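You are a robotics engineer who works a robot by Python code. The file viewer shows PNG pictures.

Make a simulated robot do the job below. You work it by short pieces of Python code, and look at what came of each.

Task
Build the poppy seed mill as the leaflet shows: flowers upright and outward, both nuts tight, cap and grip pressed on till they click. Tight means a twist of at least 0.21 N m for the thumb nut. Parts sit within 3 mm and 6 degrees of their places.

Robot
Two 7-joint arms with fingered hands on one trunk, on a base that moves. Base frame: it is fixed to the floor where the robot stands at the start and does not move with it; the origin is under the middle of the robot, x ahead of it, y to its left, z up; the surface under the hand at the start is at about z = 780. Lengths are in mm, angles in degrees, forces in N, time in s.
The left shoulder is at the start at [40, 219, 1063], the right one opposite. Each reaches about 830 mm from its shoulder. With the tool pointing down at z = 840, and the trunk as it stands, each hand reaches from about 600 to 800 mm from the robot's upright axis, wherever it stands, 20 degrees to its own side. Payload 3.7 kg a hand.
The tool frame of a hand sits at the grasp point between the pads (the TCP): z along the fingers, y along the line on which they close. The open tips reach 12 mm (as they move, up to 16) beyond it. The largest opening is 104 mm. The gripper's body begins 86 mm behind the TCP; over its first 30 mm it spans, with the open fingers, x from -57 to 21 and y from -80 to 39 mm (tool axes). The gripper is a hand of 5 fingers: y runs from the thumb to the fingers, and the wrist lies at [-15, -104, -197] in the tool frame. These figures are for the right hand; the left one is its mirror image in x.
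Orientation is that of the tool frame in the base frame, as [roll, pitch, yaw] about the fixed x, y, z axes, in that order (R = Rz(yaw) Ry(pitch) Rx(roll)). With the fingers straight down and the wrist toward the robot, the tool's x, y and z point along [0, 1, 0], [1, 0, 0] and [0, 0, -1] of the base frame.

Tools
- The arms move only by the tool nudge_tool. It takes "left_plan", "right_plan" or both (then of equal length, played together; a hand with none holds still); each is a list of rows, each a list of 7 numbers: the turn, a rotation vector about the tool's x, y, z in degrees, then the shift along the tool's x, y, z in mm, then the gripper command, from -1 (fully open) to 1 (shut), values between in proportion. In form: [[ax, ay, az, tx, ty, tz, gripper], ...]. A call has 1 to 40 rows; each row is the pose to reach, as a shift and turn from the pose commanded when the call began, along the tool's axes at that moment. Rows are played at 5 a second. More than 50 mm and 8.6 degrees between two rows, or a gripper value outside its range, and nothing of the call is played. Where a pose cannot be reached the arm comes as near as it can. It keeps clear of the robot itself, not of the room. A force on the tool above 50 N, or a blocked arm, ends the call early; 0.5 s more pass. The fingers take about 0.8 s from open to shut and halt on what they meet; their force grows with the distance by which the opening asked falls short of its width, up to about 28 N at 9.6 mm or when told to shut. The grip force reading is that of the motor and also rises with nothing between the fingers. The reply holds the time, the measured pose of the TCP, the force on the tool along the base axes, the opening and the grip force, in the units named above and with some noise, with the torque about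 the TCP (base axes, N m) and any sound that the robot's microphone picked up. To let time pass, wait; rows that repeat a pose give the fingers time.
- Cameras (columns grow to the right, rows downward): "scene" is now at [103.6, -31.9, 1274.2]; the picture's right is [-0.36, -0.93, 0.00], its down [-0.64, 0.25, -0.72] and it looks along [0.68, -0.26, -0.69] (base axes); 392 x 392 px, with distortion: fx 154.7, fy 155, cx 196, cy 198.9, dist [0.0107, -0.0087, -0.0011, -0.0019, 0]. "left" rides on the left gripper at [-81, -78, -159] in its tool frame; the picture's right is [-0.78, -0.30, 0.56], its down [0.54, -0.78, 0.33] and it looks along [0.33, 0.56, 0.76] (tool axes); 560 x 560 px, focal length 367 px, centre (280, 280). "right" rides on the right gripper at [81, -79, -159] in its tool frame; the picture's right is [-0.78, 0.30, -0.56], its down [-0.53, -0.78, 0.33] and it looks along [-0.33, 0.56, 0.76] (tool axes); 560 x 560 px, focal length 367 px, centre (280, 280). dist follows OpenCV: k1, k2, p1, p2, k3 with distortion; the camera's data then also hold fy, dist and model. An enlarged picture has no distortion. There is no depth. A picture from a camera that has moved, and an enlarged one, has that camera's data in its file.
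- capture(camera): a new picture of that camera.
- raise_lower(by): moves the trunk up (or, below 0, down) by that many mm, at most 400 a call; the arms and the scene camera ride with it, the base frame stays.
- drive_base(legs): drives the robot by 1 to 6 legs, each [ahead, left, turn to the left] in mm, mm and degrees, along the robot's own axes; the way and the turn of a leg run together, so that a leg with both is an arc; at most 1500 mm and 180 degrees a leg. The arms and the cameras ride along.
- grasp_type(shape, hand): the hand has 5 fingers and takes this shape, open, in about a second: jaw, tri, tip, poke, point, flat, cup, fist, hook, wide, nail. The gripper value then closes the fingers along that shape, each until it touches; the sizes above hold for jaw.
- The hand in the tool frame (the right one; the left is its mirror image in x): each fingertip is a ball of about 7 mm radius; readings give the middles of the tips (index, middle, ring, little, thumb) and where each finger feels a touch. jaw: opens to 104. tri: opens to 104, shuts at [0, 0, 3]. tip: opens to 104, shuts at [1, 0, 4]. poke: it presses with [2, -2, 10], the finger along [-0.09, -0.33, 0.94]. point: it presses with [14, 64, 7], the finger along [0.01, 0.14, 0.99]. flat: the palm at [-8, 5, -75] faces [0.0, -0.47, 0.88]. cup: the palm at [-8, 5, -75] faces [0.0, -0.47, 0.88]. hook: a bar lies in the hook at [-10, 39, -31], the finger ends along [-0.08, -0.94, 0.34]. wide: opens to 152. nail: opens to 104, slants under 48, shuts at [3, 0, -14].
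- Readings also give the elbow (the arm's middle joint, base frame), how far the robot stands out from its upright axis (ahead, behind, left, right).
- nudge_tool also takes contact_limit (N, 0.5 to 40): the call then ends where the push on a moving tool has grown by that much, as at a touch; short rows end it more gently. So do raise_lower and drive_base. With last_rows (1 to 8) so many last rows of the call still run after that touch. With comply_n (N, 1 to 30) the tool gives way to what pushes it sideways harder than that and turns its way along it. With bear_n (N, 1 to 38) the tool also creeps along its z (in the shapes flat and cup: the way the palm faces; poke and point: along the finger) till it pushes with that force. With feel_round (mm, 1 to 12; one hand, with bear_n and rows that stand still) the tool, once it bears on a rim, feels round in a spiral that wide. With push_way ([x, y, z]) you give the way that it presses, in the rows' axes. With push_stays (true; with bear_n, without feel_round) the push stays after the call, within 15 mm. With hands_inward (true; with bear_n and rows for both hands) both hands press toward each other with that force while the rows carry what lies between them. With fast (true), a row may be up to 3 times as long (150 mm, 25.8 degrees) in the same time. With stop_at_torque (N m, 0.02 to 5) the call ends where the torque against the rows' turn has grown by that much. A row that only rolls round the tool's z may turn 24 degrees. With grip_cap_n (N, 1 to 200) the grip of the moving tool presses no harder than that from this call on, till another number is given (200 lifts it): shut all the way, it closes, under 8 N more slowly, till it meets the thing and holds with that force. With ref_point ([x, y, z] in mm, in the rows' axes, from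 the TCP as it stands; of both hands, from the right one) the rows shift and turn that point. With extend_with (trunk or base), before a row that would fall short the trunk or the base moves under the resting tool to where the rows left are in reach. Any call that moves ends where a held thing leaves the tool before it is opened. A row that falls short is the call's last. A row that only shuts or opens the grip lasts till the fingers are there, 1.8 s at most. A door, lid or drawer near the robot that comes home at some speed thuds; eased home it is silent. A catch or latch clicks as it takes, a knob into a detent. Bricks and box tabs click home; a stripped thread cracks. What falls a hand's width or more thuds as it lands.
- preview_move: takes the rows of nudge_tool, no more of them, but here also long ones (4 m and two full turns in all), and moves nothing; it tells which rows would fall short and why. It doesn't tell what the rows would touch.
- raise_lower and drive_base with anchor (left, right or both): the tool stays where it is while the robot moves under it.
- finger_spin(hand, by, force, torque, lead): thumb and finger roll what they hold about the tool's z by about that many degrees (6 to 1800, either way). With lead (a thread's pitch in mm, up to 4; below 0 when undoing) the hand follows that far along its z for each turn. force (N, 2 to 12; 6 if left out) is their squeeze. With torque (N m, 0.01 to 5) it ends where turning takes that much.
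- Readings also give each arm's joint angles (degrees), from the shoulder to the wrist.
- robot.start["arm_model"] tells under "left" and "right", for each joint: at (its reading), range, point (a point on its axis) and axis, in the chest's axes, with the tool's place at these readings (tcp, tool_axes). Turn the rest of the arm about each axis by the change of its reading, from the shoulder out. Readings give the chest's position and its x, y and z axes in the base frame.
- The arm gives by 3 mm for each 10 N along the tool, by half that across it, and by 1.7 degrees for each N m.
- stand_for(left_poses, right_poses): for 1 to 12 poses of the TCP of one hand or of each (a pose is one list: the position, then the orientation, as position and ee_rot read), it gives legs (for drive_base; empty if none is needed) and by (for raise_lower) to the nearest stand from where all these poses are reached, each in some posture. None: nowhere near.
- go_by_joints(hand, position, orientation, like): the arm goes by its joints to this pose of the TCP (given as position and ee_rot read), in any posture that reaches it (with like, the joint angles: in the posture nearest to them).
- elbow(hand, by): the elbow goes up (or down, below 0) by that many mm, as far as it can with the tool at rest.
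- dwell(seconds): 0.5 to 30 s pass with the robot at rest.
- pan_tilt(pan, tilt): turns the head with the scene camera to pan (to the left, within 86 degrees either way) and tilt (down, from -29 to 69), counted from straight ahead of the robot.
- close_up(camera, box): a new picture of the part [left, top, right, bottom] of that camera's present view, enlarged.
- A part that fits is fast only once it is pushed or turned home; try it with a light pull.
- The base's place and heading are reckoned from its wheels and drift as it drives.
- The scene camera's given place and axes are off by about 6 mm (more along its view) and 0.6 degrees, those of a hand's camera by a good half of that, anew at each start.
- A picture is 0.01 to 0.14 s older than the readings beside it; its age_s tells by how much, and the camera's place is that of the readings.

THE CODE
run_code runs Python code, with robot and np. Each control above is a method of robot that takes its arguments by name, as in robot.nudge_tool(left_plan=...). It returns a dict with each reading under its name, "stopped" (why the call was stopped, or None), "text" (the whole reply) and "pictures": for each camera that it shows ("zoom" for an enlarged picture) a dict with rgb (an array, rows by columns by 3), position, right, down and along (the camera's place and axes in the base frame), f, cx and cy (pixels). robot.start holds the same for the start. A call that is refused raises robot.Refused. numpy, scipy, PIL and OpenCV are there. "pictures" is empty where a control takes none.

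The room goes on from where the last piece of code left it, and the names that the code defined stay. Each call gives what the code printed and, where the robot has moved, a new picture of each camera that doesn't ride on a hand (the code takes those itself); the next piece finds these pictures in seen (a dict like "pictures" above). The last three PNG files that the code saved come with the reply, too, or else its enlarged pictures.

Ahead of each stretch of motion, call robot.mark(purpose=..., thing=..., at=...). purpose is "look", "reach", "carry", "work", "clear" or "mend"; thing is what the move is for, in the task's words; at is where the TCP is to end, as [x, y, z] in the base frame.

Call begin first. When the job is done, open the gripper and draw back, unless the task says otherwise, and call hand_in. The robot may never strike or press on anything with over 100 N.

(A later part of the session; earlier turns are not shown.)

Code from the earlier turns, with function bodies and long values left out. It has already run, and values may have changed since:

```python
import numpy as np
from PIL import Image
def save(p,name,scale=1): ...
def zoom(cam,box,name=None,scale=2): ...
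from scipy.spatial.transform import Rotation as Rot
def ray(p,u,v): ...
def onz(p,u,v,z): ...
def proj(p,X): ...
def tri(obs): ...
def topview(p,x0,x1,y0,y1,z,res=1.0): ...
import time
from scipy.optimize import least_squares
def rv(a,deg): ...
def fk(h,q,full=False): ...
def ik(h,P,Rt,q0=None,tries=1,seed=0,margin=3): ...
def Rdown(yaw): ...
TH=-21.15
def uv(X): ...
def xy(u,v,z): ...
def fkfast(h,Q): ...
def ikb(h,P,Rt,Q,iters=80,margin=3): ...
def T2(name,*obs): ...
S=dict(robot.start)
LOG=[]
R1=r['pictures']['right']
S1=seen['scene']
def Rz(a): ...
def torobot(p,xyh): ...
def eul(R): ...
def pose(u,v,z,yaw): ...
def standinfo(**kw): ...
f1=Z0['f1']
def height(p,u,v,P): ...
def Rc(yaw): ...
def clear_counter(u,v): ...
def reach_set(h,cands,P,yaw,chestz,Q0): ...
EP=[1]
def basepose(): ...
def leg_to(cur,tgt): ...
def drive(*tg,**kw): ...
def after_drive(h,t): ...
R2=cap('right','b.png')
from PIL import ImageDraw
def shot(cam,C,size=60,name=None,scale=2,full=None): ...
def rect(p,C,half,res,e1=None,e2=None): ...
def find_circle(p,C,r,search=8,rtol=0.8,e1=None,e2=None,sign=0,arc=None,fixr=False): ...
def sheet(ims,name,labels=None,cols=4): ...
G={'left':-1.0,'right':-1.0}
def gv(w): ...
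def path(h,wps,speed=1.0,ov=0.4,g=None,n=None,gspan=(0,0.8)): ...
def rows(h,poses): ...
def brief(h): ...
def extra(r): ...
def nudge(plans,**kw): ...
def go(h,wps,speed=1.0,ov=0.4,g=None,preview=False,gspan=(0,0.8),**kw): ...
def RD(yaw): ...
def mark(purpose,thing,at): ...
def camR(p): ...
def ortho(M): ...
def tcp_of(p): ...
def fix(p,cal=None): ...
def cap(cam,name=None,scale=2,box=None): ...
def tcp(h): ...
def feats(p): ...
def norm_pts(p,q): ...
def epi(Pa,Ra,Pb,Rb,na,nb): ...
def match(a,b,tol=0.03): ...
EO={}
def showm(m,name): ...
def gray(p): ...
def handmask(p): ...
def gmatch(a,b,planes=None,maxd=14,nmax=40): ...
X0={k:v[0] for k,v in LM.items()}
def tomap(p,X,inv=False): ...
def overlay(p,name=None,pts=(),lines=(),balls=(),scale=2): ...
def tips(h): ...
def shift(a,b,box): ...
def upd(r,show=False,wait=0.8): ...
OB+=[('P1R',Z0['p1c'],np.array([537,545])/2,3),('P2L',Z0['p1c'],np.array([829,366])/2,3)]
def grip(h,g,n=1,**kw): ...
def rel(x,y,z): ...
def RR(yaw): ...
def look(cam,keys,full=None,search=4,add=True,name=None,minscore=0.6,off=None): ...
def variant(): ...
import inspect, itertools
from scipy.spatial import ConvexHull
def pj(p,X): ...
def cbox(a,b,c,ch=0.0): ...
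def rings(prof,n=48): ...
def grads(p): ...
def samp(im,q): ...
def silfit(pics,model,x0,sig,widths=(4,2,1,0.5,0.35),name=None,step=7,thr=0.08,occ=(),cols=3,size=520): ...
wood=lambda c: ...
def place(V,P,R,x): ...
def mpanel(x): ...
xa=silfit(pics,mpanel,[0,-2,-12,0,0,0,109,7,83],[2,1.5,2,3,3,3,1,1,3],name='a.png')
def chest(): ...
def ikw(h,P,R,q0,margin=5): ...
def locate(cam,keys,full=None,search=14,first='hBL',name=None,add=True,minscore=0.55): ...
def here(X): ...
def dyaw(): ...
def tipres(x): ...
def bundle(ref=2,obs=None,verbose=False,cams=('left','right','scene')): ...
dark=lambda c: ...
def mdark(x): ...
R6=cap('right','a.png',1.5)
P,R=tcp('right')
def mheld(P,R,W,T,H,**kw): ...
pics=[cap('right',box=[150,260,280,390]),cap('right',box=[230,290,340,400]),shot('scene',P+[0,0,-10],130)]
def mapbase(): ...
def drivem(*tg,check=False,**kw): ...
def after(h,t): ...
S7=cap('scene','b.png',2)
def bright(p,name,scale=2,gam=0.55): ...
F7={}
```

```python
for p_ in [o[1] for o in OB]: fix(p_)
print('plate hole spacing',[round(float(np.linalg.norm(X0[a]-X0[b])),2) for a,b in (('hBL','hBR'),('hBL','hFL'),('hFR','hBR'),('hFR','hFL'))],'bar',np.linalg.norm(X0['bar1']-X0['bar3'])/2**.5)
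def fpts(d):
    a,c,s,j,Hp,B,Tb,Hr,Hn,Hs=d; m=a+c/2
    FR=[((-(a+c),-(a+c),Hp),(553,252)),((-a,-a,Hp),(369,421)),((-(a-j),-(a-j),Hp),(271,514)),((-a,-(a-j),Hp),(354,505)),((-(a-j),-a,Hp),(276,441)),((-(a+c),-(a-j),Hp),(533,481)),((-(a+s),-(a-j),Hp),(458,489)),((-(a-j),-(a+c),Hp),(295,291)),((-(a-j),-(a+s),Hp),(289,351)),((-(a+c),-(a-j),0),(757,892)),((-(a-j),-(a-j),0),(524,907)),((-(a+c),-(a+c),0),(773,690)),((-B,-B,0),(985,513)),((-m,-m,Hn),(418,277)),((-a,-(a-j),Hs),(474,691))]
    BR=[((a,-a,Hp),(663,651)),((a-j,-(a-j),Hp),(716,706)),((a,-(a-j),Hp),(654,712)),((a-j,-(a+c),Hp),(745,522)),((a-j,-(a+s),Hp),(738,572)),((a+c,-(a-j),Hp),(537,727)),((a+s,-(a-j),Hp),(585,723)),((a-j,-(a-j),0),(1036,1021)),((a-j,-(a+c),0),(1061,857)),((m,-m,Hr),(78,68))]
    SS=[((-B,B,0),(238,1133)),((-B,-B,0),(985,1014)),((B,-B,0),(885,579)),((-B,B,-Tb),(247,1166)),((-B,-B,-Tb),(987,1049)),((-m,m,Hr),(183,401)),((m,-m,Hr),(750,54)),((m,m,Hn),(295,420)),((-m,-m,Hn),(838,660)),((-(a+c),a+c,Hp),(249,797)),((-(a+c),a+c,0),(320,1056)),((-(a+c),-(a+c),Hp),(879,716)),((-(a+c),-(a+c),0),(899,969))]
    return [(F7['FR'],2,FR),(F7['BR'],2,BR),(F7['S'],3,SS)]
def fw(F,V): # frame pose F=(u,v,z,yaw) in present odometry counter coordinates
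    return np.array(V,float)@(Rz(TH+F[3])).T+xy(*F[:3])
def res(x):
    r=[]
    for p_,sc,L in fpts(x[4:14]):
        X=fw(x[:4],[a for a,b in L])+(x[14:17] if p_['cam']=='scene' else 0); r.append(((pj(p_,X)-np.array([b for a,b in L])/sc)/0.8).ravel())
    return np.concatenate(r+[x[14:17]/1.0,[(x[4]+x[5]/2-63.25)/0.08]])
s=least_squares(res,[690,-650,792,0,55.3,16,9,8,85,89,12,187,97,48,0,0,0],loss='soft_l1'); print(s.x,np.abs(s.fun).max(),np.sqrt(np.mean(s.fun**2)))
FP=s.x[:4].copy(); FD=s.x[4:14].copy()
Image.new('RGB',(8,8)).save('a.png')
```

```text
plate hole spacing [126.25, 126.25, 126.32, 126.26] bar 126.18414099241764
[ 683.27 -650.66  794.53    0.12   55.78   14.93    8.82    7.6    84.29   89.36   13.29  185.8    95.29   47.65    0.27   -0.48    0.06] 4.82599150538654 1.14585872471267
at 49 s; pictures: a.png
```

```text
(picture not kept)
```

```python
def box(x0,x1,y0,y1,z0,z1): return np.array([[min(x0,x1),min(y0,y1),min(z0,z1)],[max(x0,x1),max(y0,y1),max(z0,z1)]],float)
def frame_boxes(d):
    a,c,s,j,Hp,B,Tb,Hr,Hn,Hs=d; out=[]
    for sx in (1,-1):
        for sy in (1,-1):
            for b in ((a,a+c,a,a+c),(a-j,a,a-j,a),(a-j,a,a+s,a+c),(a+s,a+c,a-j,a)): out.append(box(sx*b[0],sx*b[1],sy*b[2],sy*b[3],0,Hp))
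    return out
def occluded(Xl,Cl,boxes,shrink=0.35):
    D=Cl-Xl; hit=np.zeros(len(Xl),bool)
    for b in boxes:
        with np.errstate(divide='ignore',invalid='ignore'):
            t1=(b[0]+shrink-Xl)/D; t2=(b[1]-shrink-Xl)/D
        tn=np.minimum(t1,t2).max(1); tf=np.maximum(t1,t2).min(1); hit|=(tn<tf)&(tf>0)&(tn<1)
    return hit
def tof(F,X): return (np.atleast_2d(X)-xy(*F[:3]))@Rz(TH+F[3])
green=lambda c:(c[...,1]>c[...,0]*1.0)&(c[...,1]>c[...,2]*1.12)&(c[...,1]>55)
EXTRA=[]  # boxes of parts already set, frame coordinates
def frame_model(F,d,tops=True,base=True,rods=True,ztop=None):
    a,c,s,j,Hp,B,Tb,Hr,Hn,Hs=d; m=a+c/2; bx=frame_boxes(d); out=[]
    rb=[box(sx*m-3.6,sx*m+3.6,sy*m-3.6,sy*m+3.6,0,Hr if sx!=sy else Hn-1) for sx in (1,-1) for sy in (1,-1)]
    ok=lambda X,p:~occluded(tof(F,X),tof(F,p['position'])[0],bx+rb+EXTRA+[box(-B,B,-B,B,-Tb,0)])
    ok2=lambda X,p:~occluded(tof(F,X),tof(F,p['position'])[0],bx+EXTRA)
    if base: out.append(dict(V=fw(F,cbox(2*B,2*B,Tb,0.8)+[0,0,-Tb/2]),outside=green,ok=lambda X,p:ok(X,p)&(tof(F,X)[:,2]>-Tb+2),w=0.7))
    if tops:
        for b in bx:
            (x0,y0,_),(x1,y1,z)=b; out.append(dict(V=fw(F,[[x0,y0,z],[x1,y0,z],[x1,y1,z],[x0,y1,z]]),kind='loop',ok=ok))
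        for sx in (1,-1):
            for sy in (1,-1): out.append(dict(V=fw(F,[[sx*u_,sy*v_,z] for u_ in (a-j,a+c) for v_ in (a-j,a+c) for z in (0,Hp)]),ok=lambda X,p:ok(X,p)&(tof(F,X)[:,2]<Hp-1)&(tof(F,X)[:,2]>1),w=0.7))
    if rods:
        for sx in (1,-1):
            out.append(dict(V=fw(F,rings([(RODR,Hp),(RODR,Hr-1.2),(RODR-1.2,Hr)],32)+[sx*m,-sx*m,0]),ok=lambda X,p:ok2(X,p)&(tof(F,X)[:,2]>(ztop or Hp+3))))
    return out
RODR=3.95
def jfit(pics,model,x0,sig,prim,slack=1.5,**kw):
    """silfit with a free shift for every camera but the prime one"""
    cams=sorted({p['cam'] for p in pics}-{prim}); n=len(x0); x=np.array(x0,float); off=np.zeros((len(cams),3))
    return silfit2(pics,model,np.r_[x,off.ravel()],np.r_[sig,[slack]*off.size],n,cams,**kw)[:n]
def silfit2(pics,model,x0,sig,nx,cams,widths=(3,1.5,0.8,0.4,0.3),name=None,step=7,thr=0.06,occ=None,cols=3,size=520,quiet=False):
    x=x0.copy(); free=sig>0
    def OFF(p,x): return x[nx+3*cams.index(p['cam']):][:3] if p['cam'] in cams else np.zeros(3)
    for w in widths:
        M=model(x[:nx]); D=[]; draw=[[] for _ in pics]
        for ip,p in enumerate(pics):
            fix(p); gx,gy,col=grads(p); W=col.shape[0]; o_=OFF(p,x)
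            oh=[(ConvexHull(pj(p,m['V']+o_)).equations,m,np.linalg.norm(m['V'].mean(0)-p['position'])) for m in M if m.get('occ') and ((m['V']-p['position'])@p['along']).min()>15]
            for im,m in enumerate(M):
                V=m['V']+o_
                if m.get('nofit') or ((V-p['position'])@p['along']).min()<15 or p['cam'] in m.get('skip',()): continue
                q=pj(p,V); kind=m.get('kind','hull')
                if q.max(0).min()<0 or q.min(0).max()>W: continue
                idx=ConvexHull(q).vertices if kind=='hull' else np.arange(len(V))
                if kind=='loop' and np.sum(q[:,0]*np.roll(q[:,1],-1)-q[:,1]*np.roll(q[:,0],-1))<0: idx=idx[::-1]
                a,b=(idx,np.roll(idx,-1)) if kind!='line' else (idx[:-1],idx[1:])
                ln=np.linalg.norm(q[b]-q[a],axis=1); cum=np.r_[0,np.cumsum(ln)]; st=step*(0.6 if p['cam']=='scene' else 1); s=np.arange(st/2,cum[-1],st)
                if len(s)==0: continue
                k=np.searchsorted(cum,s)-1; I,J=a[k],b[k]; l2=(s-cum[k])/ln[k]
                za,zb=(V[I]-p['position'])@p['along'],(V[J]-p['position'])@p['along']; lam=l2*za/(l2*za+(1-l2)*zb)
                X=V[I]*(1-lam[:,None])+V[J]*lam[:,None]; c=pj(p,X); t=(q[J]-q[I])/ln[k][:,None]; n=np.c_[t[:,1],-t[:,0]]
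                keep=(c.min(1)>4)&(c.max(1)<W-4)
                if 'ok' in m: keep&=m['ok'](X-o_,p)
                for e,mm,dist in oh:
                    if mm is not m and not(m.get('occ') and not mm.get('nofit')) and m.get('group',0)!=mm.get('group',1): keep&=((c@e[:,:2].T+e[:,2]).max(1)>3)|(np.linalg.norm(X-p['position'],axis=1)<dist-mm.get('depth',40))
                if keep.sum()==0: continue
                I,J,lam,X,c,n=[z[keep] for z in (I,J,lam,X,c,n)]
                ppm=p['f']/np.median((X-p['position'])@p['along']); wp=max(2.0,w*ppm); ss=np.arange(-wp,wp+.01,0.33); Q=c[:,None]+ss[None,:,None]*n[:,None]
                gxx,gyy=samp(gx,Q),samp(gy,Q); gn=np.linalg.norm(gxx*n[:,None,0:1]+gyy*n[:,None,1:2],axis=2); gt=np.linalg.norm(gxx*n[:,None,1:2]-gyy*n[:,None,0:1],axis=2)
                g=np.maximum(gn-gt,0)*np.exp(-0.5*(ss/wp)**2)
                if 'inside' in m: g=g*m['inside'](samp(col,Q-3*n[:,None]))
                if 'outside' in m: g=g*m['outside'](samp(col,Q+3*n[:,None]))
                g=g*(Q.min(2)>2)*(Q.max(2)<W-2)
                kk=g.argmax(1); gm=g[np.arange(len(g)),kk]; good=(gm>thr)&(kk>0)&(kk<len(ss)-1)
                meas=c+ss[kk][:,None]*n; draw[ip].append((im,I,J,lam,meas,good))
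                if good.any(): D.append((p,im,I[good],J[good],lam[good],meas[good],n[good],np.minimum(1,gm[good]/(4*thr))**.5*m.get('w',1),max(0.6,0.25*wp)))
        def f(y):
            xx=x.copy(); xx[free]=y; M=model(xx[:nx]); r=[]
            for p,im,I,J,lam,meas,n,wt,sc in D:
                V=M[im]['V']; e=((pj(p,V[I]*(1-lam[:,None])+V[J]*lam[:,None]+OFF(p,xx))-meas)*n).sum(1)/sc; r.append(wt*np.sign(e)*np.sqrt(np.log1p(e**2)))
            return np.concatenate(r+[(y-x0[free])/sig[free]])
        so=least_squares(f,x[free],x_scale=np.minimum(sig[free],1),max_nfev=12); x[free]=so.x
    sd=np.zeros(len(x)); sd[free]=np.sqrt(np.diag(np.linalg.pinv(so.jac.T@so.jac)))
    if not quiet: print('fit n=%d med=%.2f'%(len(so.fun),np.median(np.abs(so.fun))),'x',x[:nx],'off',[uv(o) for o in x[nx:].reshape(-1,3)],'\n   sd',sd[:nx])
    if name:
        M=model(x[:nx]); ims=[]
        for p,dd in zip(pics,draw):
            k=size/p['rgb'].shape[0]; arr=(255*(np.asarray(p['rgb'])/255)**0.6).astype(np.uint8); o=Image.fromarray(arr).resize((size,size),Image.LANCZOS); d=ImageDraw.Draw(o)
            for im,I,J,lam,meas,good in dd:
                V=M[im]['V']; c=pj(p,V[I]*(1-lam[:,None])+V[J]*lam[:,None]+OFF(p,x))
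                for a,b,gd in zip(c*k,meas*k,good): d.rectangle([a[0]-.7,a[1]-.7,a[0]+.3,a[1]+.3],fill=(0,255,0) if gd and np.linalg.norm(a-b)<1.5 else (255,0,255))
            ims.append(o)
        sheet(ims,name,cols=cols)
    return x
def hand_parts(h):
    """rough convex pieces of the hand that hide things"""
    P,R=tcp(h); sx=1 if h=='right' else -1; T=np.array(S[h+'_fingertips']); sph=rings([(0,1),(0.7,0.7),(1,0),(0.7,-0.7),(0,-1)],8); out=[]
    def caps(*cs): out.append(dict(V=np.concatenate([np.array(c)+r*sph for c,r in cs])@R.T+P,occ=True,nofit=True,depth=70))
    caps((T[4],8.5),(T[4]+[0,-9,-16],10)); caps((T[4]+[0,-9,-16],10),([0,min(T[4,1]-14,-30),-45],12)); caps(([0,min(T[4,1]-14,-30),-45],13),([sx*2,-30,-70],19),([0,-20,-95],20))
    for i in range(2): caps((T[i],8),(T[i]+[0,10,-14],9)); caps((T[i]+[0,10,-14],9),([T[i,0],max(T[i,1]+14,32),-45],10),([T[i,0],30,-80],11))
    caps(*[([sx*x_,y_,z_],12) for x_ in (-45,10) for y_,z_ in ((28,-80),(-60,-125),(0,-125))])
    return out
P,R=tcp('left'); HP=hand_parts('left')
panel=lambda P,R,x,dim,**kw: dict(V=place(cbox(*dim,0.8)+[0,0,dim[2]/2],P,R,x),occ=True,**kw)
PAN=(110.9,8,84.3)
pics=[F7['FR'],F7['BR'],F7['FL'],cap('left',box=[225,300,345,420]),shot('scene',fw(FP,[0,0,70]),240),shot('scene',P+[0,0,-30],130)]
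t0=time.time()
x=jfit(pics,lambda x:frame_model(x[:4],x[4:14])+[panel(P,R,x[14:20],x[20:23],inside=wood)]+HP,np.r_[FP,FD,xa[:6],PAN],np.r_[2,2,2,.5,[.3,.5,.3,.3,.5,.5,.3,1,0,0],[1]*6,.5,.3,.5],'left',name='a.png',widths=(1.2,0.7,0.4,0.3)); print(time.time()-t0)
```

```text
fit n=1512 med=0.36 x [ 683.32 -650.76  793.71    0.21   55.75   15.01    8.79    7.58   85.03   89.55   13.29  186.98   95.29   47.65   -0.28   -1.17  -14.17    2.91   -0.55
    0.97  110.31    7.72   83.92] off [array([-1.07, -0.34,  0.68])] 
   sd [0.26 0.22 0.61 0.01 0.08 0.03 0.04 0.03 0.15 0.13 0.3  0.29 0.   0.   0.14 0.16 0.27 0.09 0.03 0.02 0.19 0.08 0.23]
11.412801027297974
at 49 s; pictures: a.png
```

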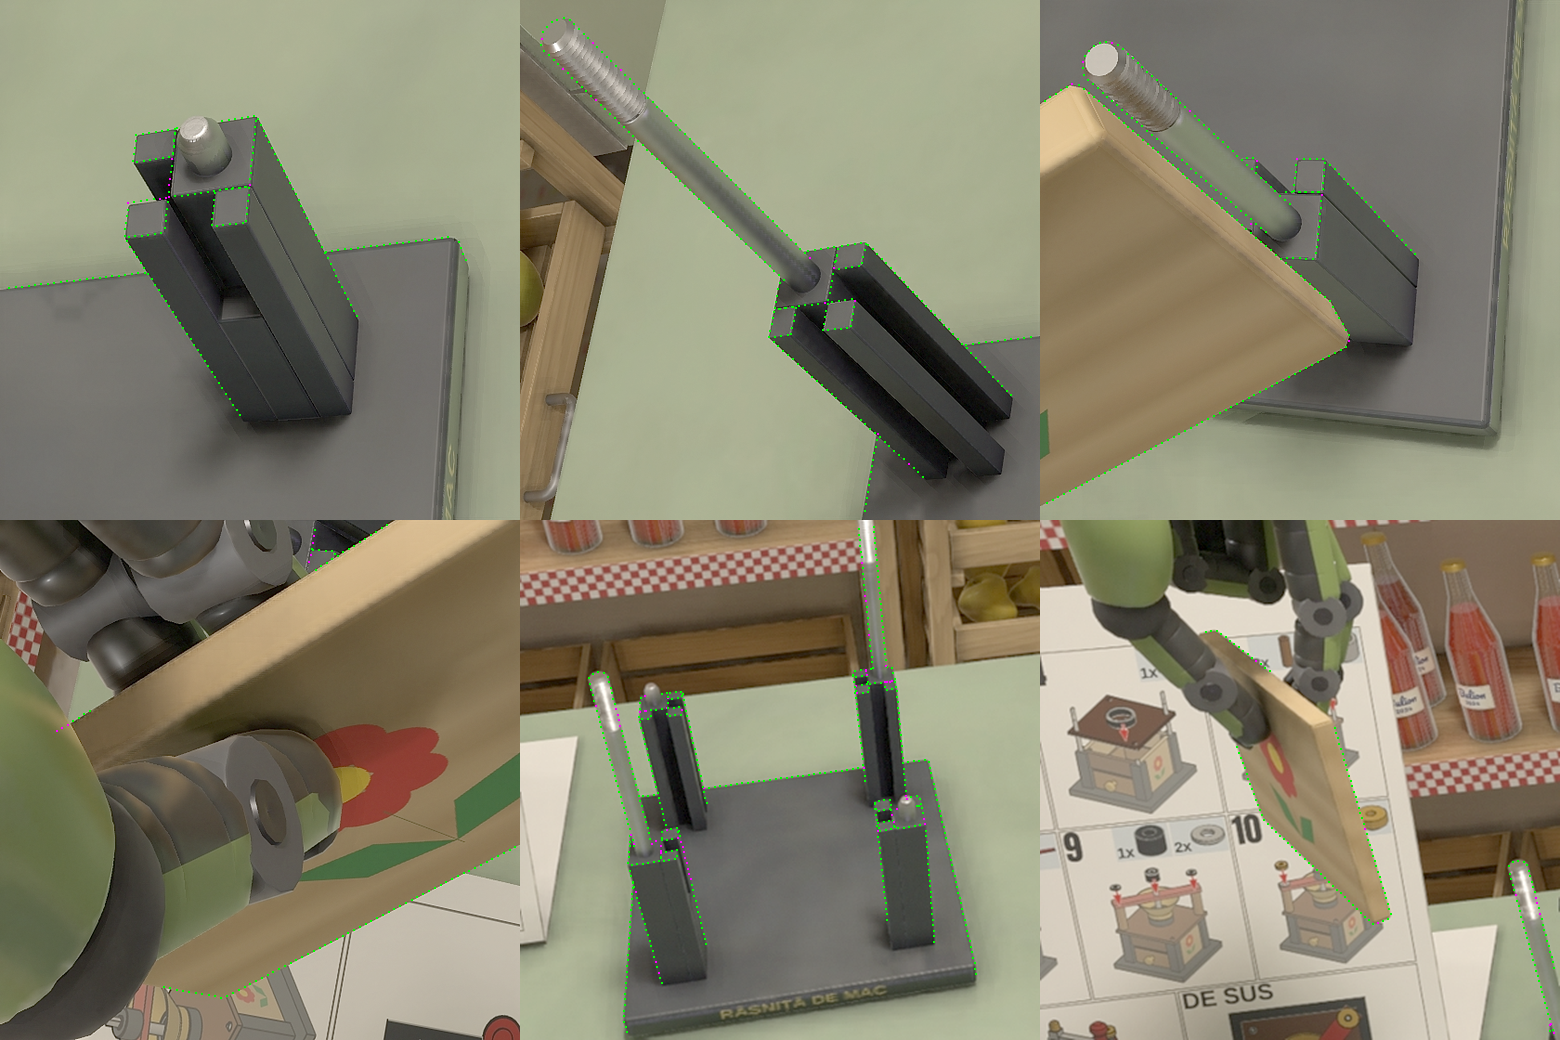

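```python
FP=x[:4].copy(); FD=x[4:14].copy(); FD[0]=55.7; xa=x[14:20].copy(); PAN=(110.3,7.8,84.0)
S7f=fix(S7); lb=onz(F7['S'],72/3,965/3,781); print('leaflet BR in frame coords',tof(FP,lb))
LEAF=tof(FP,lb)[0]
def sd_box(X,b):
    c=(b[0]+b[1])/2; h=(b[1]-b[0])/2; q=np.abs(X-c)-h; return np.linalg.norm(np.maximum(q,0),axis=1)+np.minimum(q.max(1),0)
def sd_cyl(X,c,r,z0,z1):
    q=np.c_[np.hypot(X[:,0]-c[0],X[:,1]-c[1])-r,np.abs(X[:,2]-(z0+z1)/2)-(z1-z0)/2]; return np.linalg.norm(np.maximum(q,0),axis=1)+np.minimum(q.max(1),0)
OBST={}
def obstacles(Xl):
    a,c,s,j,Hp,B,Tb,Hr,Hn,Hs=FD; m=a+c/2; d={}
    d['rodFL']=sd_cyl(Xl,(-m,m),4,0,Hr); d['rodBR']=sd_cyl(Xl,(m,-m),4,0,Hr)
    d['posts']=np.min([sd_box(Xl,b) for b in frame_boxes(FD)]+[sd_cyl(Xl,(q*m,q*m),4,0,Hn) for q in (1,-1)],0)
    d['base']=np.minimum(sd_box(Xl,box(-B,B,-B,B,-Tb,0)),Xl[:,2]+Tb)
    e=np.array([0.46,0,0.888]); n=np.array([0.888,0,-0.46]); q=Xl-LEAF; d['leaflet']=sd_box(np.c_[q@e,q[:,1],q@n],box(0,310,0,430,0,150))
    for k,f in OBST.items(): d[k]=f(Xl)
    return d
def hand_spheres(h,T=None):
    sx=1 if h=='right' else -1; T=np.array(S[h+'_fingertips'] if T is None else T,float); out=[]
    def seg(a,b,r,n=5):
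        for t in np.linspace(0,1,n): out.append(np.r_[np.array(a)*(1-t)+np.array(b)*t,r])
    k=[0,min(T[4,1]-14,-30),-45]; seg(T[4],T[4]+[0,-9,-16],8); seg(T[4]+[0,-9,-16],k,10); seg(k,[0,-28,-95],18)
    for i in range(4):
        x_=sx*(9,-9,-28,-46)[i]
        if T[i,2]>-30: seg(T[i],T[i]+[0,10,-14],7.5); seg(T[i]+[0,10,-14],[x_,max(T[i,1]+14,32),-45],8.5); seg([x_,max(T[i,1]+14,32),-45],[x_,30,-80],10)
        else: seg(T[i],[x_*0.9,18,-42],9); seg([x_*0.9,18,-42],[x_,30,-75],10)
    for x_ in (-38,2): seg([sx*x_,20,-92],[sx*x_,-50,-135],22)
    seg([-sx*15,-55,-140],[-sx*15,-104,-197],42); seg([-sx*15,-104,-197],[-sx*15,-104,-205],55,2); seg([sx*90,-93,-178],[sx*20,-90,-175],26)
    return np.array(out)
def clearance(h,poses,held=None,T=None):
    hs=hand_spheres(h,T); P0,R0=tcp(h); ps=[(P0,R0)]+[(p[0],p[1]) for p in poses]; best={}
    for i in range(1,len(ps)):
        for t in (0.25,0.5,0.75,1):
            P=ps[i-1][0]*(1-t)+ps[i][0]*t; R=ortho(ps[i-1][1]*(1-t)+ps[i][1]*t)
            for nm,X,r in [('hand',hs[:,:3],hs[:,3])]+([('part',held,0)] if held is not None else []):
                for k,d in obstacles(tof(FP,X@R.T+P)).items():
                    v=(d-r).min()
                    if v<best.get((nm,k),(40,))[0]: best[(nm,k)]=(round(float(v),1),i)
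    print('clearance',best); return best
def boxpts(dim,step=4):
    g=[np.linspace(-d/2,d/2,max(2,int(d/step)+1)) for d in dim]; return np.array(list(itertools.product(*g)))
def Rx_(x): return Rot.from_rotvec(np.radians(x[3:6])).as_matrix()
def tool_for(x,Pw,Rw,pt=(0,0,0)):
    """TCP pose that puts the held part's point pt at Pw with the part's axes Rw; x = part's pose in the hand"""
    R=Rw@Rx_(x).T; return Pw-R@(x[:3]+Rx_(x)@np.array(pt,float)),R
def RF(yaw): return RD(FP[3]+yaw)
YS=FD[0]+FD[2]/2; HPo=FD[4]
held=place(boxpts(PAN)+[0,0,PAN[2]/2],np.zeros(3),np.eye(3),xa)
w1=tool_for(xa,fw(FP,[10,YS+2,203]),RF(-90),(0,0,PAN[2])); w2=tool_for(xa,fw(FP,[5,YS,HPo+17]),RF(-90),(0,0,PAN[2]))
wp=[w1,(w2[0],w2[1],0.7,0.25)]
clearance('left',path('left',wp),held); go('left',wp,preview=True)
w3=tool_for(xa,fw(FP,[0,YS,0]),RF(-90),(0,0,PAN[2])); clearance('left',path('left',wp+[w3])[-6:],None); go('left',wp+[w3],preview=True); print(ikw('left',*w3,S['left_joint angles'])[:2])
Image.new('RGB',(8,8)).save('a.png')
```

```text
leaflet BR in frame coords [[-12.11 137.46 -12.71]]
clearance {('part', 'rodFL'): (9.1, 11), ('part', 'posts'): (6.7, 11)}
11 every row is in reach
left fingertips at the last pose, as now bent (base frame): [[417.0, -804.0, 964.0], [433.0, -811.0, 964.0], [453.0, -803.0, 1033.0], [465.0, -805.0, 1039.0], [431.0, -791.0, 964.0]]
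clearance {('hand', 'posts'): (19.3, 6), ('hand', 'rodFL'): (34.7, 6), ('hand', 'leaflet'): (38.2, 6)}
14 every row is in reach
left fingertips at the last pose, as now bent (base frame): [[412.0, -803.0, 862.0], [428.0, -809.0, 862.0], [448.0, -801.0, 931.0], [460.0, -803.0, 937.0], [427.0, -790.0, 862.0]]
(array([ 73.12,  31.8 , -52.24,  58.06,  95.68, -83.79, -57.82]), np.float64(3.029489798821931e-13))
at 49 s; pictures: scene, a.png
```

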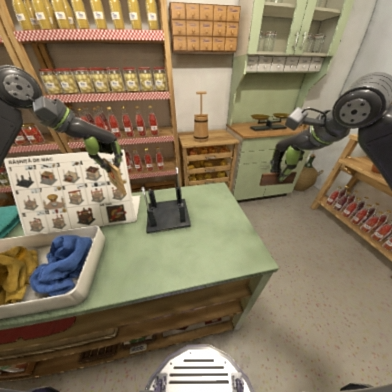

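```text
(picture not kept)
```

```python
mark('carry','flower panel',w3[0])
go('left',[(w1[0],w1[1],0.8),(w2[0],w2[1],0.55,0.25)])
def align_pics(h,pts,size=55,scene=True,ssize=150):
    full=cap(h); pics=[shot(h,X,size,full=full) for X in pts]
    if scene: pics.append(shot('scene',np.mean(pts,0),ssize))
    return [p for p in pics if p is not None]
def fit_panel(h,xh,dim,pts,name='a.png',inside=wood,widths=(2,1,0.6,0.35,0.3),extra_pics=(),sigF=(1.5,1.5,1,.3),sigx=(1,1,1,2,1.5,2),dimsig=(0,0,0),size=55):
    global FP
    P,R=tcp(h); HP=hand_parts(h); pics=align_pics(h,pts,size)+list(extra_pics)
    x=jfit(pics,lambda x:frame_model(x[:4],FD)+[panel(P,R,x[4:10],x[10:13],inside=inside)]+HP,np.r_[FP,xh,dim],np.r_[sigF,sigx,dimsig],h,name=name,widths=widths)
    FP=x[:4].copy(); xh=x[4:10].copy(); dim=x[10:13]
    c=tof(FP,place(np.array([[s*dim[0]/2,0,z] for z in (dim[2],0) for s in (-1,1)]),P,R,xh)); print('bottom ends',c[0],c[1],'top ends',c[2],c[3])
    return xh
pts=[fw(FP,[-55,YS,HPo+5]),fw(FP,[55,YS,HPo+5]),fw(FP,[-50,YS,HPo+90]),fw(FP,[-63,-63,HPo]),fw(FP,[63,-63,HPo])]
xa=fit_panel('left',xa,PAN,pts,size=60); print(YS)
```

```text
left t=52.2 uvz=[ 688.58 -594.6   965.81] yaw=-88.8 zaxis=[  0.8  -2.8 -57.2] F=[-0.26 -0.42 -0.6 ] M=[0.001, -0.032, 0.01] w=2.0 gf=14.0 stop=None
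  | left_touch: [[-9.1, 1.8, 3.8], [8.3, 2.4, 4.3], -, -, [-0.1, -5.7, 3.3]]
  | right_touch: [[8.1, 4.3, 3.2], [-8.9, 4.5, 3.9], -, -, [-0.7, -2.7, 2.9]]
  | left joints allow a turn about the tool's z of: [20.0, -190.0]
fit n=1746 med=0.41 x [ 681.98 -651.52  794.84    0.15   -0.2    -1.31  -14.3     2.94   -0.52    0.91  110.3     7.8    84.  ] off [array([ 0.53,  0.46, -0.69])] 
   sd [0.01 0.01 0.03 0.   0.02 0.04 0.08 0.02 0.02 0.01 0.   0.   0.  ]
bottom ends [-48.51  58.91 100.98] [ 61.79  59.22 101.38] top ends [-48.81  58.76 184.98] [ 61.49  59.07 185.38]
60.09675863185247
at 52 s; pictures: scene, a.png
```

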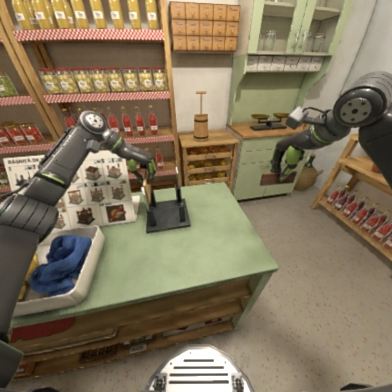

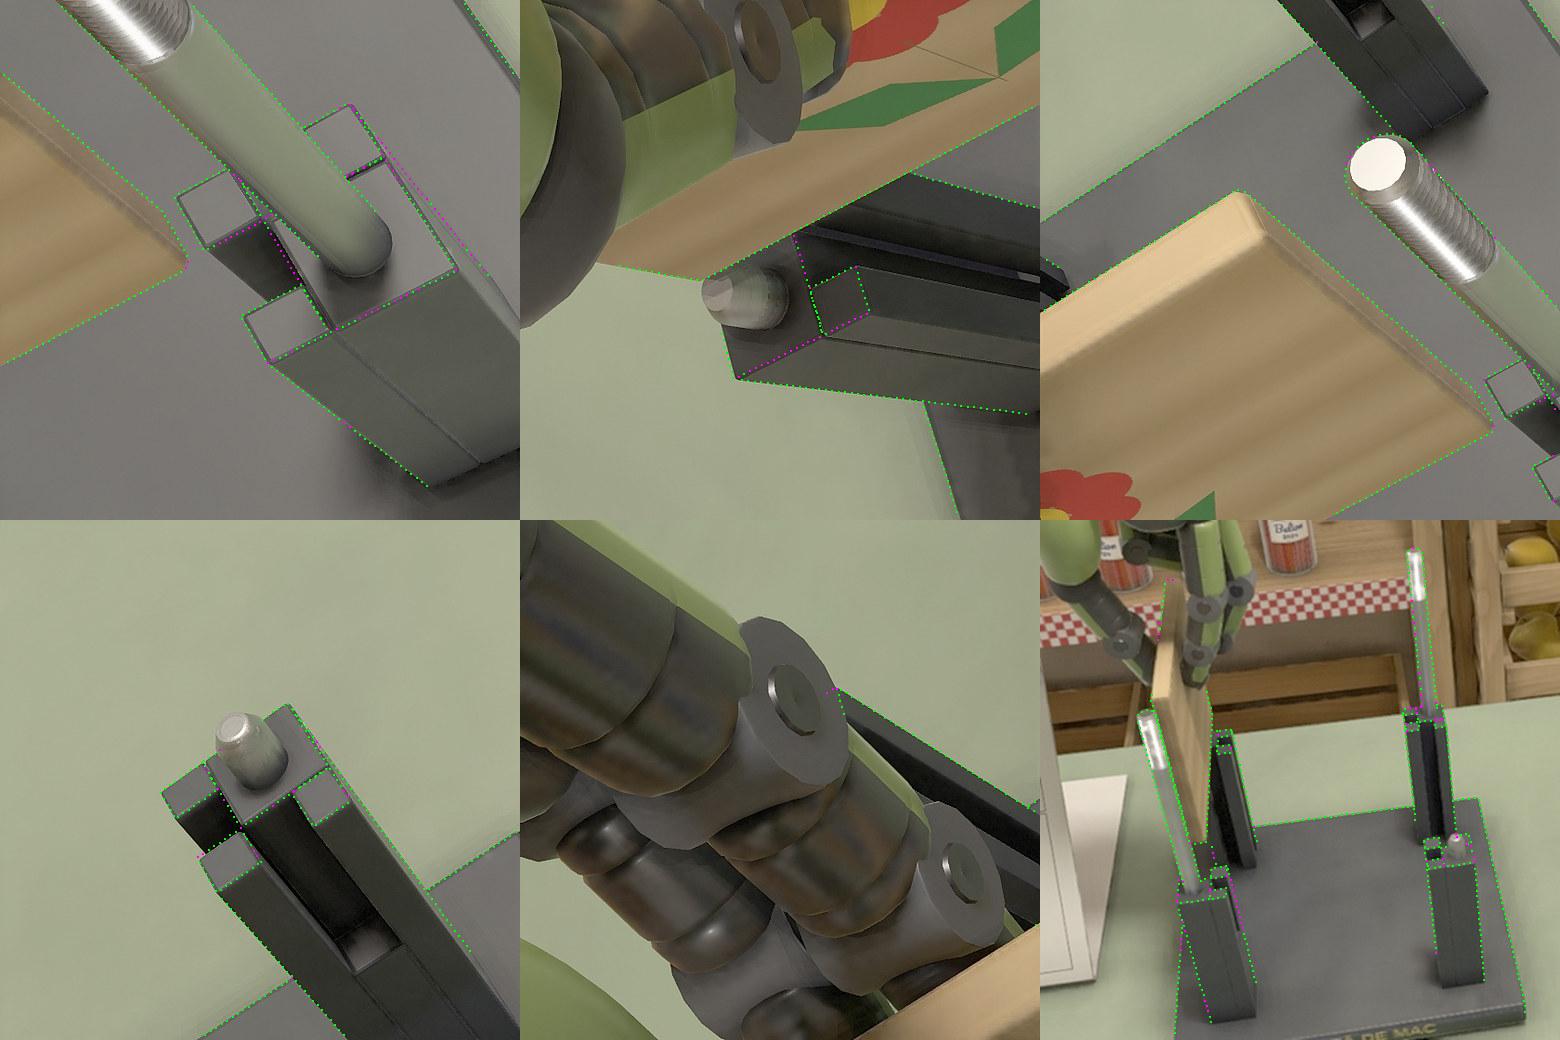

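```python
w=tool_for(xa,fw(FP,[0,YS,HPo+13]),RF(-90),(0,0,PAN[2])); w2=tool_for(xa,fw(FP,[0,YS,HPo+2.5]),RF(-90),(0,0,PAN[2]))
go('left',[w,w2],speed=0.3,ov=0.2)
pts=[fw(FP,[-55,YS,HPo]),fw(FP,[55,YS,HPo]),fw(FP,[-50,YS,HPo+80]),fw(FP,[-63,-63,HPo])]
xa=fit_panel('left',xa,PAN,pts,size=50)
```

```text
left t=53.3 uvz=[ 683.17 -592.73  952.75] yaw=-88.7 zaxis=[  0.2  -3.2 -57.2] F=[-0.25 -0.74 -1.2 ] M=[-0.013, 0.006, -0.03] w=2.0 gf=14.1 stop=None
  | left_touch: [[-8.7, 2.5, 4.2], [8.8, 1.7, 4.4], -, -, [-0.2, -5.8, 3.3]]
  | right_touch: [[8.0, 4.0, 2.5], [-9.4, 4.6, 3.5], -, -, [-0.2, -2.8, 3.3]]
  | left joints allow a turn about the tool's z of: [30.0, -190.0]
fit n=1602 med=0.46 x [ 683.69 -650.69  795.25    0.15   -0.14   -1.36  -14.36    2.92   -0.52    0.91  110.3     7.8    84.  ] off [array([-1.54, -0.43, -0.93])] 
   sd [0.01 0.01 0.02 0.01 0.02 0.05 0.08 0.02 0.02 0.01 0.   0.   0.  ]
bottom ends [-56.28  59.48  88.13] [54.02 59.86 87.41] top ends [-55.74  59.93 172.12] [ 54.56  60.31 171.41]
at 53 s; pictures: scene, a.png
```

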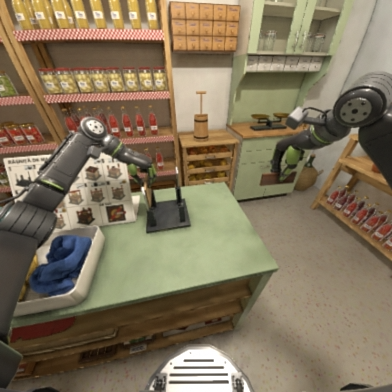

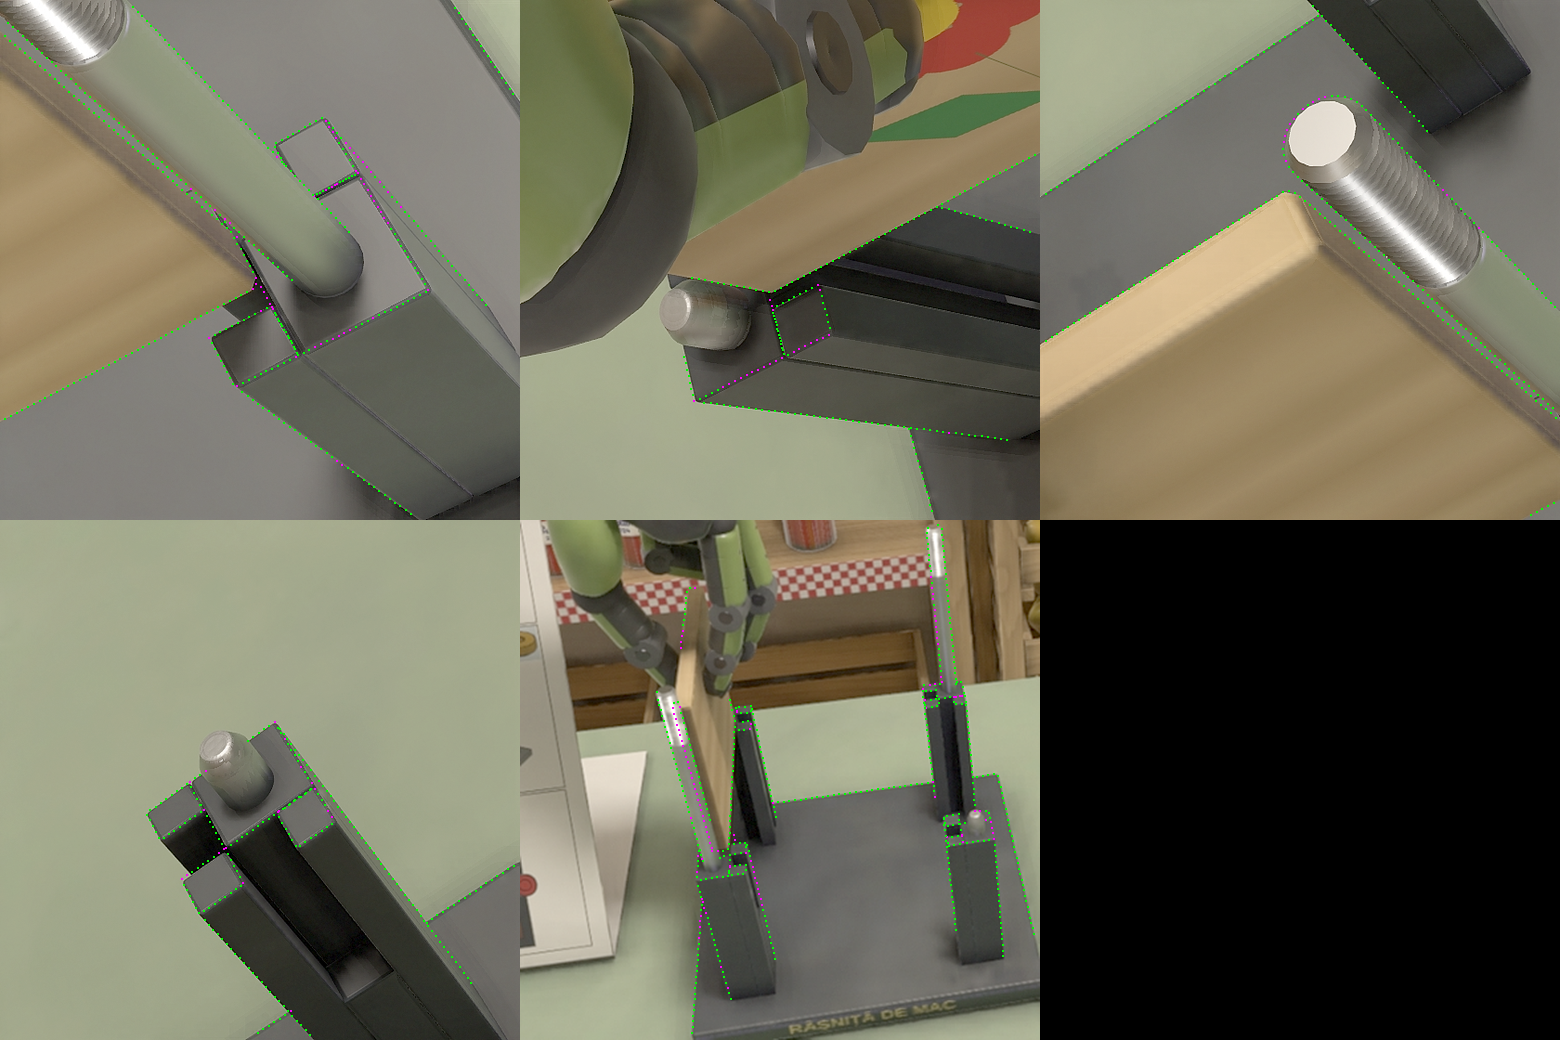

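```python
for l in LOG[-2:]: print(uv(l['left_position']),l['left_ee_rot'],l['left_joint angles'],l['chest position'],l['robot x, y, heading'])
print(eul(tcp('left')[1]))
Image.new('RGB',(8,8)).save('a.png')
```

```text
[ 689.39 -593.54  968.1 ] [177.1, -0.7, -19.8] [84.7, 28.7, -49.5, 52.3, 95.4, -93.6, -54.0] [-182.0, -646.7, 1055.8] [-186.3, -647.2, -32.0]
[ 681.93 -591.71  953.7 ] [176.8, 0.1, -19.9] [82.0, 30.3, -48.9, 56.0, 95.8, -92.7, -52.7] [-182.0, -646.6, 1055.8] [-186.3, -647.2, -32.0]
[176.77  -0.13 -19.88]
at 53 s; pictures: a.png
```

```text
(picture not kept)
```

```python
def RFr(F): return Rz(TH+F[3])@(Rot.from_rotvec(np.radians([F[4],F[5],0])).as_matrix() if len(F)>4 else np.eye(3))
def fw(F,V): return (np.array(V,float)-[0,0,85])@RFr(F).T+xy(*F[:3])+[0,0,85]
def tof(F,X): return (np.atleast_2d(X)-xy(*F[:3])-[0,0,85])@RFr(F)+[0,0,85]
def RF(yaw): return RFr(FP)@Rdown(yaw)
FP=np.r_[FP[:4],0,0]
def fit_panel(h,xh,dim,pts,name='a.png',inside=wood,widths=(2,1,0.6,0.35,0.3),extra_pics=(),sigF=(2,2,1.5,.3,.15,.15),sigx=(1,1,1,2,1.5,2),dimsig=(0,0,0),size=55,ssize=150):
    global FP,LASTDIM
    P,R=tcp(h); HP=hand_parts(h); pics=align_pics(h,pts,size,ssize=ssize)+list(extra_pics)
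    x=jfit(pics,lambda x:frame_model(x[:6],FD)+[panel(P,R,x[6:12],x[12:15],inside=inside)]+HP,np.r_[FP[:4],0,0,xh,dim],np.r_[sigF,sigx,dimsig],h,name=name,widths=widths,size=400,cols=3)
    FP=x[:6].copy(); xh=x[6:12].copy(); dim=LASTDIM=x[12:15]
    c=tof(FP,place(np.array([[s*dim[0]/2,0,z] for z in (dim[2],0) for s in (-1,1)]),P,R,xh)); print('bottom ends',c[0],c[1],'top ends',c[2],c[3])
    return xh
xa=fit_panel('left',xa,PAN,pts,size=50,name='b.png')
```

```text
fit n=1634 med=0.41 x [ 683.69 -650.64  795.24    0.16   -0.08   -0.01   -0.16   -1.4   -14.43    2.91   -0.53    0.91  110.3     7.8    84.  ] off [array([-1.29, -0.46, -1.08])] 
   sd [0.01 0.02 0.02 0.01 0.01 0.01 0.02 0.05 0.08 0.02 0.02 0.01 0.   0.   0.  ]
bottom ends [-56.28  59.46  88.29] [54.02 59.81 87.56] top ends [-55.72  59.81 172.29] [ 54.58  60.16 171.56]
at 53 s; pictures: b.png
```

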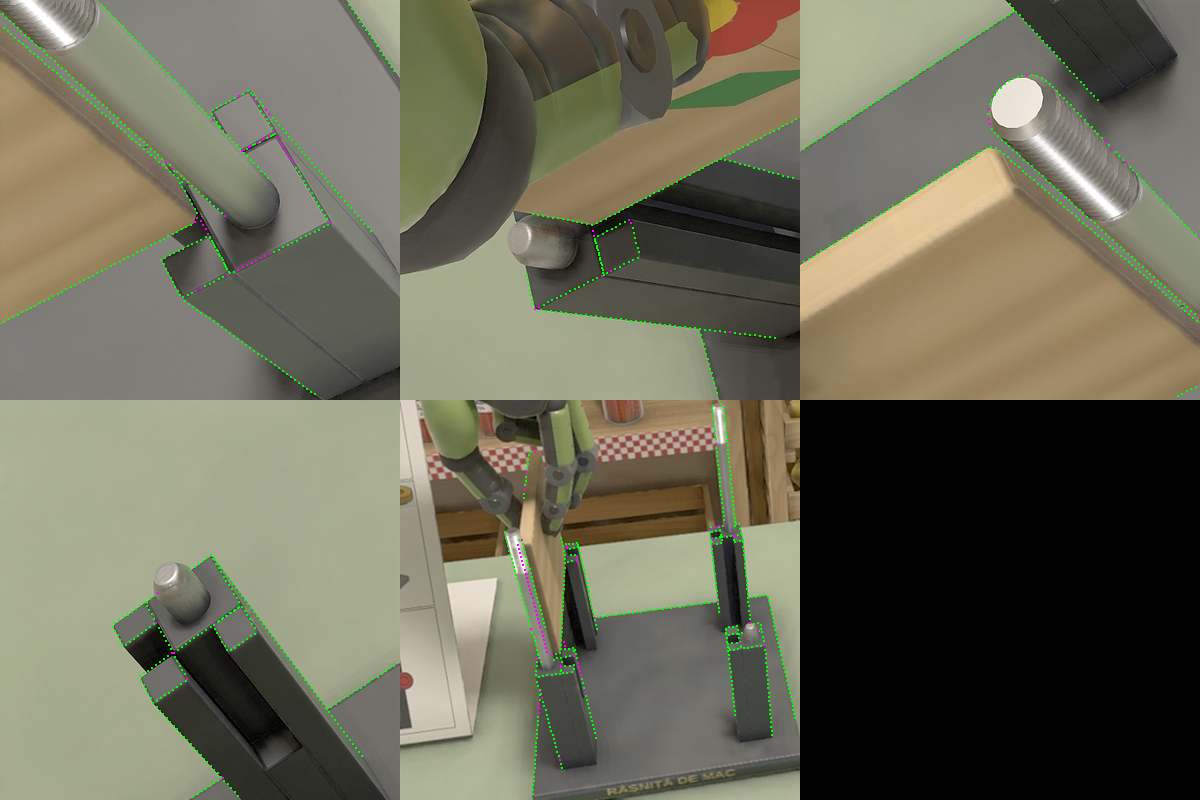

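```python
def shifts(h,ds,g=None,**kw):
    """rows of pure shifts given in frame axes"""
    P,R=tcp(h); return nudge({h:rows(h,[(P+RFr(FP)@np.array(d,float),R,G[h] if g is None else g) for d in ds])},**kw)
def insert_rows(d0,gap,depth,d1=(0,0),first=1.2,step=5):
    ds=[[d0[0],d0[1],-min(0.5,gap/3)]]*2; z=min(0.5,gap/3)
    while z<depth:
        z=min(depth,z+(first if z<gap+3 else step if z<depth-7 else 2)); t=max(0,(z-gap)/(depth-gap))
        ds.append([d0[0]+d1[0]*t,d0[1]+d1[1]*t,-z])
    return ds
P0_=tcp('left')[0]
mark('carry','flower panel',P0_-[0,0,88])
r=shifts('left',insert_rows((1.13,0.46),2.6,88.5,(-0.5,-0.3)),contact_limit=4); print('went',uv(tcp('left')[0]-P0_))
pz=shot('scene',fw(FP,[0,YS,70]),200,'a.png',2)
```

```text
left t=57.0 uvz=[ 683.17 -592.95  911.91] yaw=-88.8 zaxis=[  0.2  -3.3 -57.2] F=[0.73 0.6  1.3 ] M=[-0.045, 0.004, -0.01] w=2.4 gf=14.3 stop=stopped in row 16 (left hand): the force on the tool changed by as much as was asked; the commanded pose now lies on the row's line, as far along as the tool got
  | left_touch: [[-8.3, 1.9, 4.0], [8.9, 2.2, 4.8], -, -, [0.6, -6.2, 3.7]]
  | right_touch: [[7.9, 3.6, 3.3], [-8.3, 5.3, 3.6], -, -, [-0.1, -3.4, 2.0]]
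  | left joints allow a turn about the tool's z of: [30.0, -200.0]
  | stopped in row 16 (left hand): the force on the tool changed by as much as was asked; the commanded pose now lies on the row's line, as far along as the tool got
went [ -0.    -0.22 -40.84]
at 57 s; pictures: scene, a.png
```

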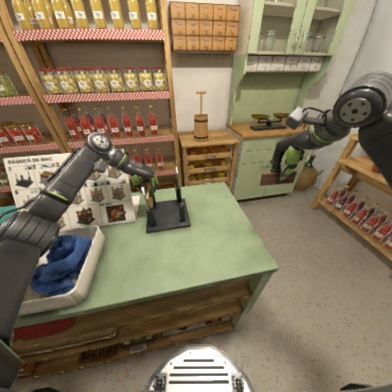

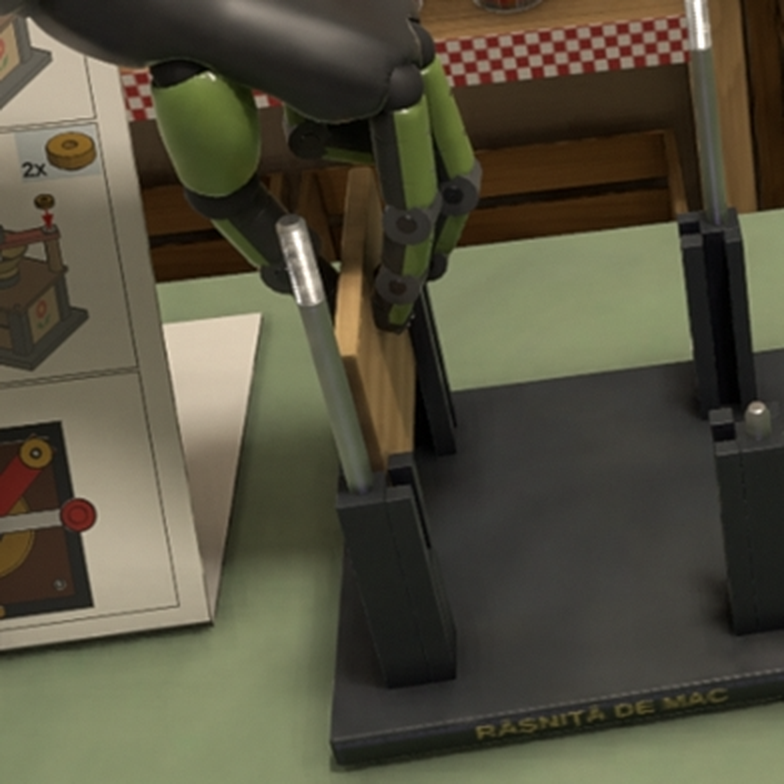

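```python
pts=[fw(FP,[-55,YS,HPo]),fw(FP,[55,YS,HPo-10]),fw(FP,[-50,YS,HPo+40]),fw(FP,[-63,-63,HPo])]
xa2=fit_panel('left',xa,PAN,pts,size=60)
```

```text
fit n=1419 med=0.40 x [ 683.04 -650.63  795.62    0.08   -0.08    0.05    0.08   -1.74  -14.97    2.85   -0.67    1.    110.3     7.8    84.  ] off [array([-0.62, -0.4 , -1.44])] 
   sd [0.01 0.01 0.02 0.01 0.01 0.01 0.03 0.08 0.14 0.03 0.04 0.03 0.   0.   0.  ]
bottom ends [-55.7   59.58  47.72] [54.6  59.76 46.76] top ends [-54.97  60.12 131.71] [ 55.33  60.3  130.75]
at 57 s; pictures: a.png
```

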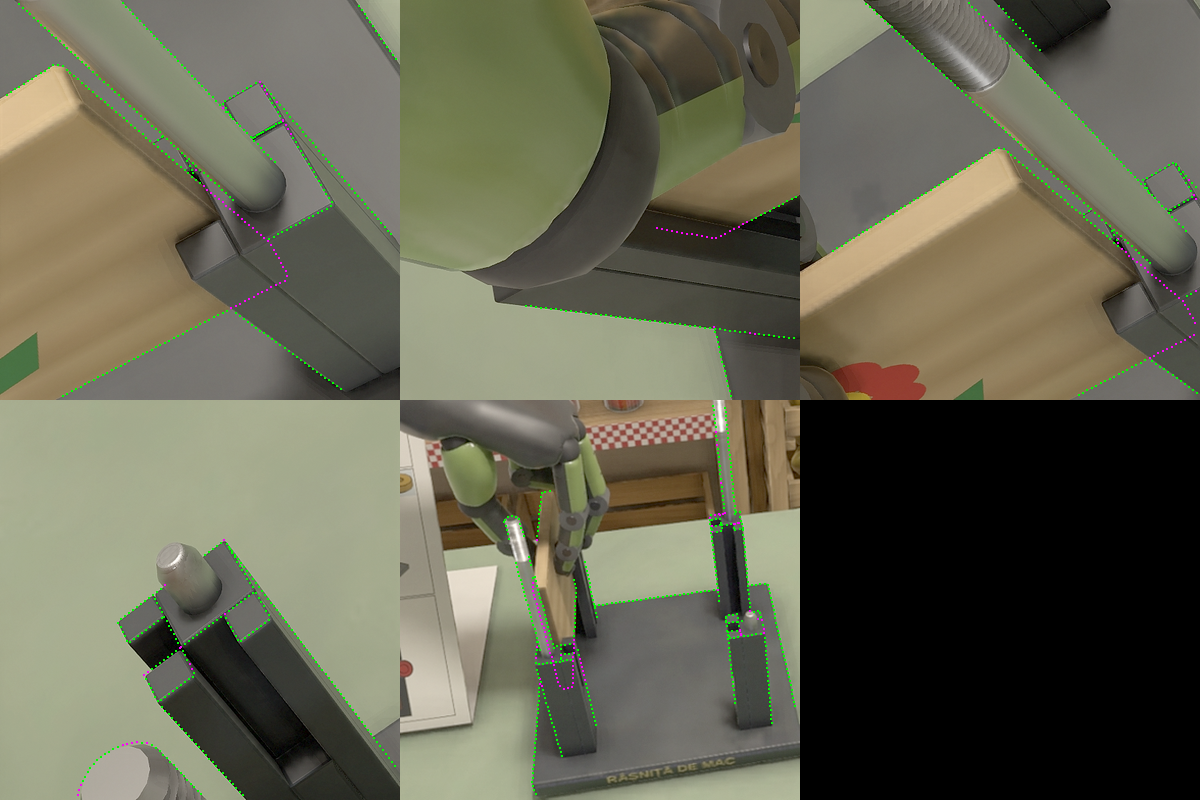

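```python
P0_=tcp('left')[0]
ds=[[0.3,0.3,0.6],[0.7,0.6,0.6],[0.7,0.6,-0.5],[0.7,0.6,-2]]+[[0.7-0.7*k/9,0.6-0.5*k/9,-2-4.6*k] for k in range(1,10)]+[[0,0.1,-45.5],[0,0.1,-47],[0,0.1,-48.2]]
r=shifts('left',ds,contact_limit=5); print('went',uv(tcp('left')[0]-P0_))
pz=shot('scene',fw(FP,[0,YS,70]),200,'a.png',2)
```

```text
left t=60.5 uvz=[ 681.07 -591.96  864.42] yaw=-88.8 zaxis=[  0.2  -3.3 -57.2] F=[-1.51 -2.19  2.7 ] M=[-0.02, 0.024, 0.0] w=1.6 gf=14.3 stop=None
  | left_touch: [[-9.0, 2.1, 4.2], [9.0, 1.9, 4.4], -, -, [-0.6, -6.1, 2.8]]
  | right_touch: [[8.2, 3.8, 3.0], [-7.9, 5.4, 4.5], -, -, [-0.2, -4.3, 3.4]]
  | left joints allow a turn about the tool's z of: [30.0, -200.0]
went [ -2.11   1.   -47.49]
at 60 s; pictures: scene, a.png
```

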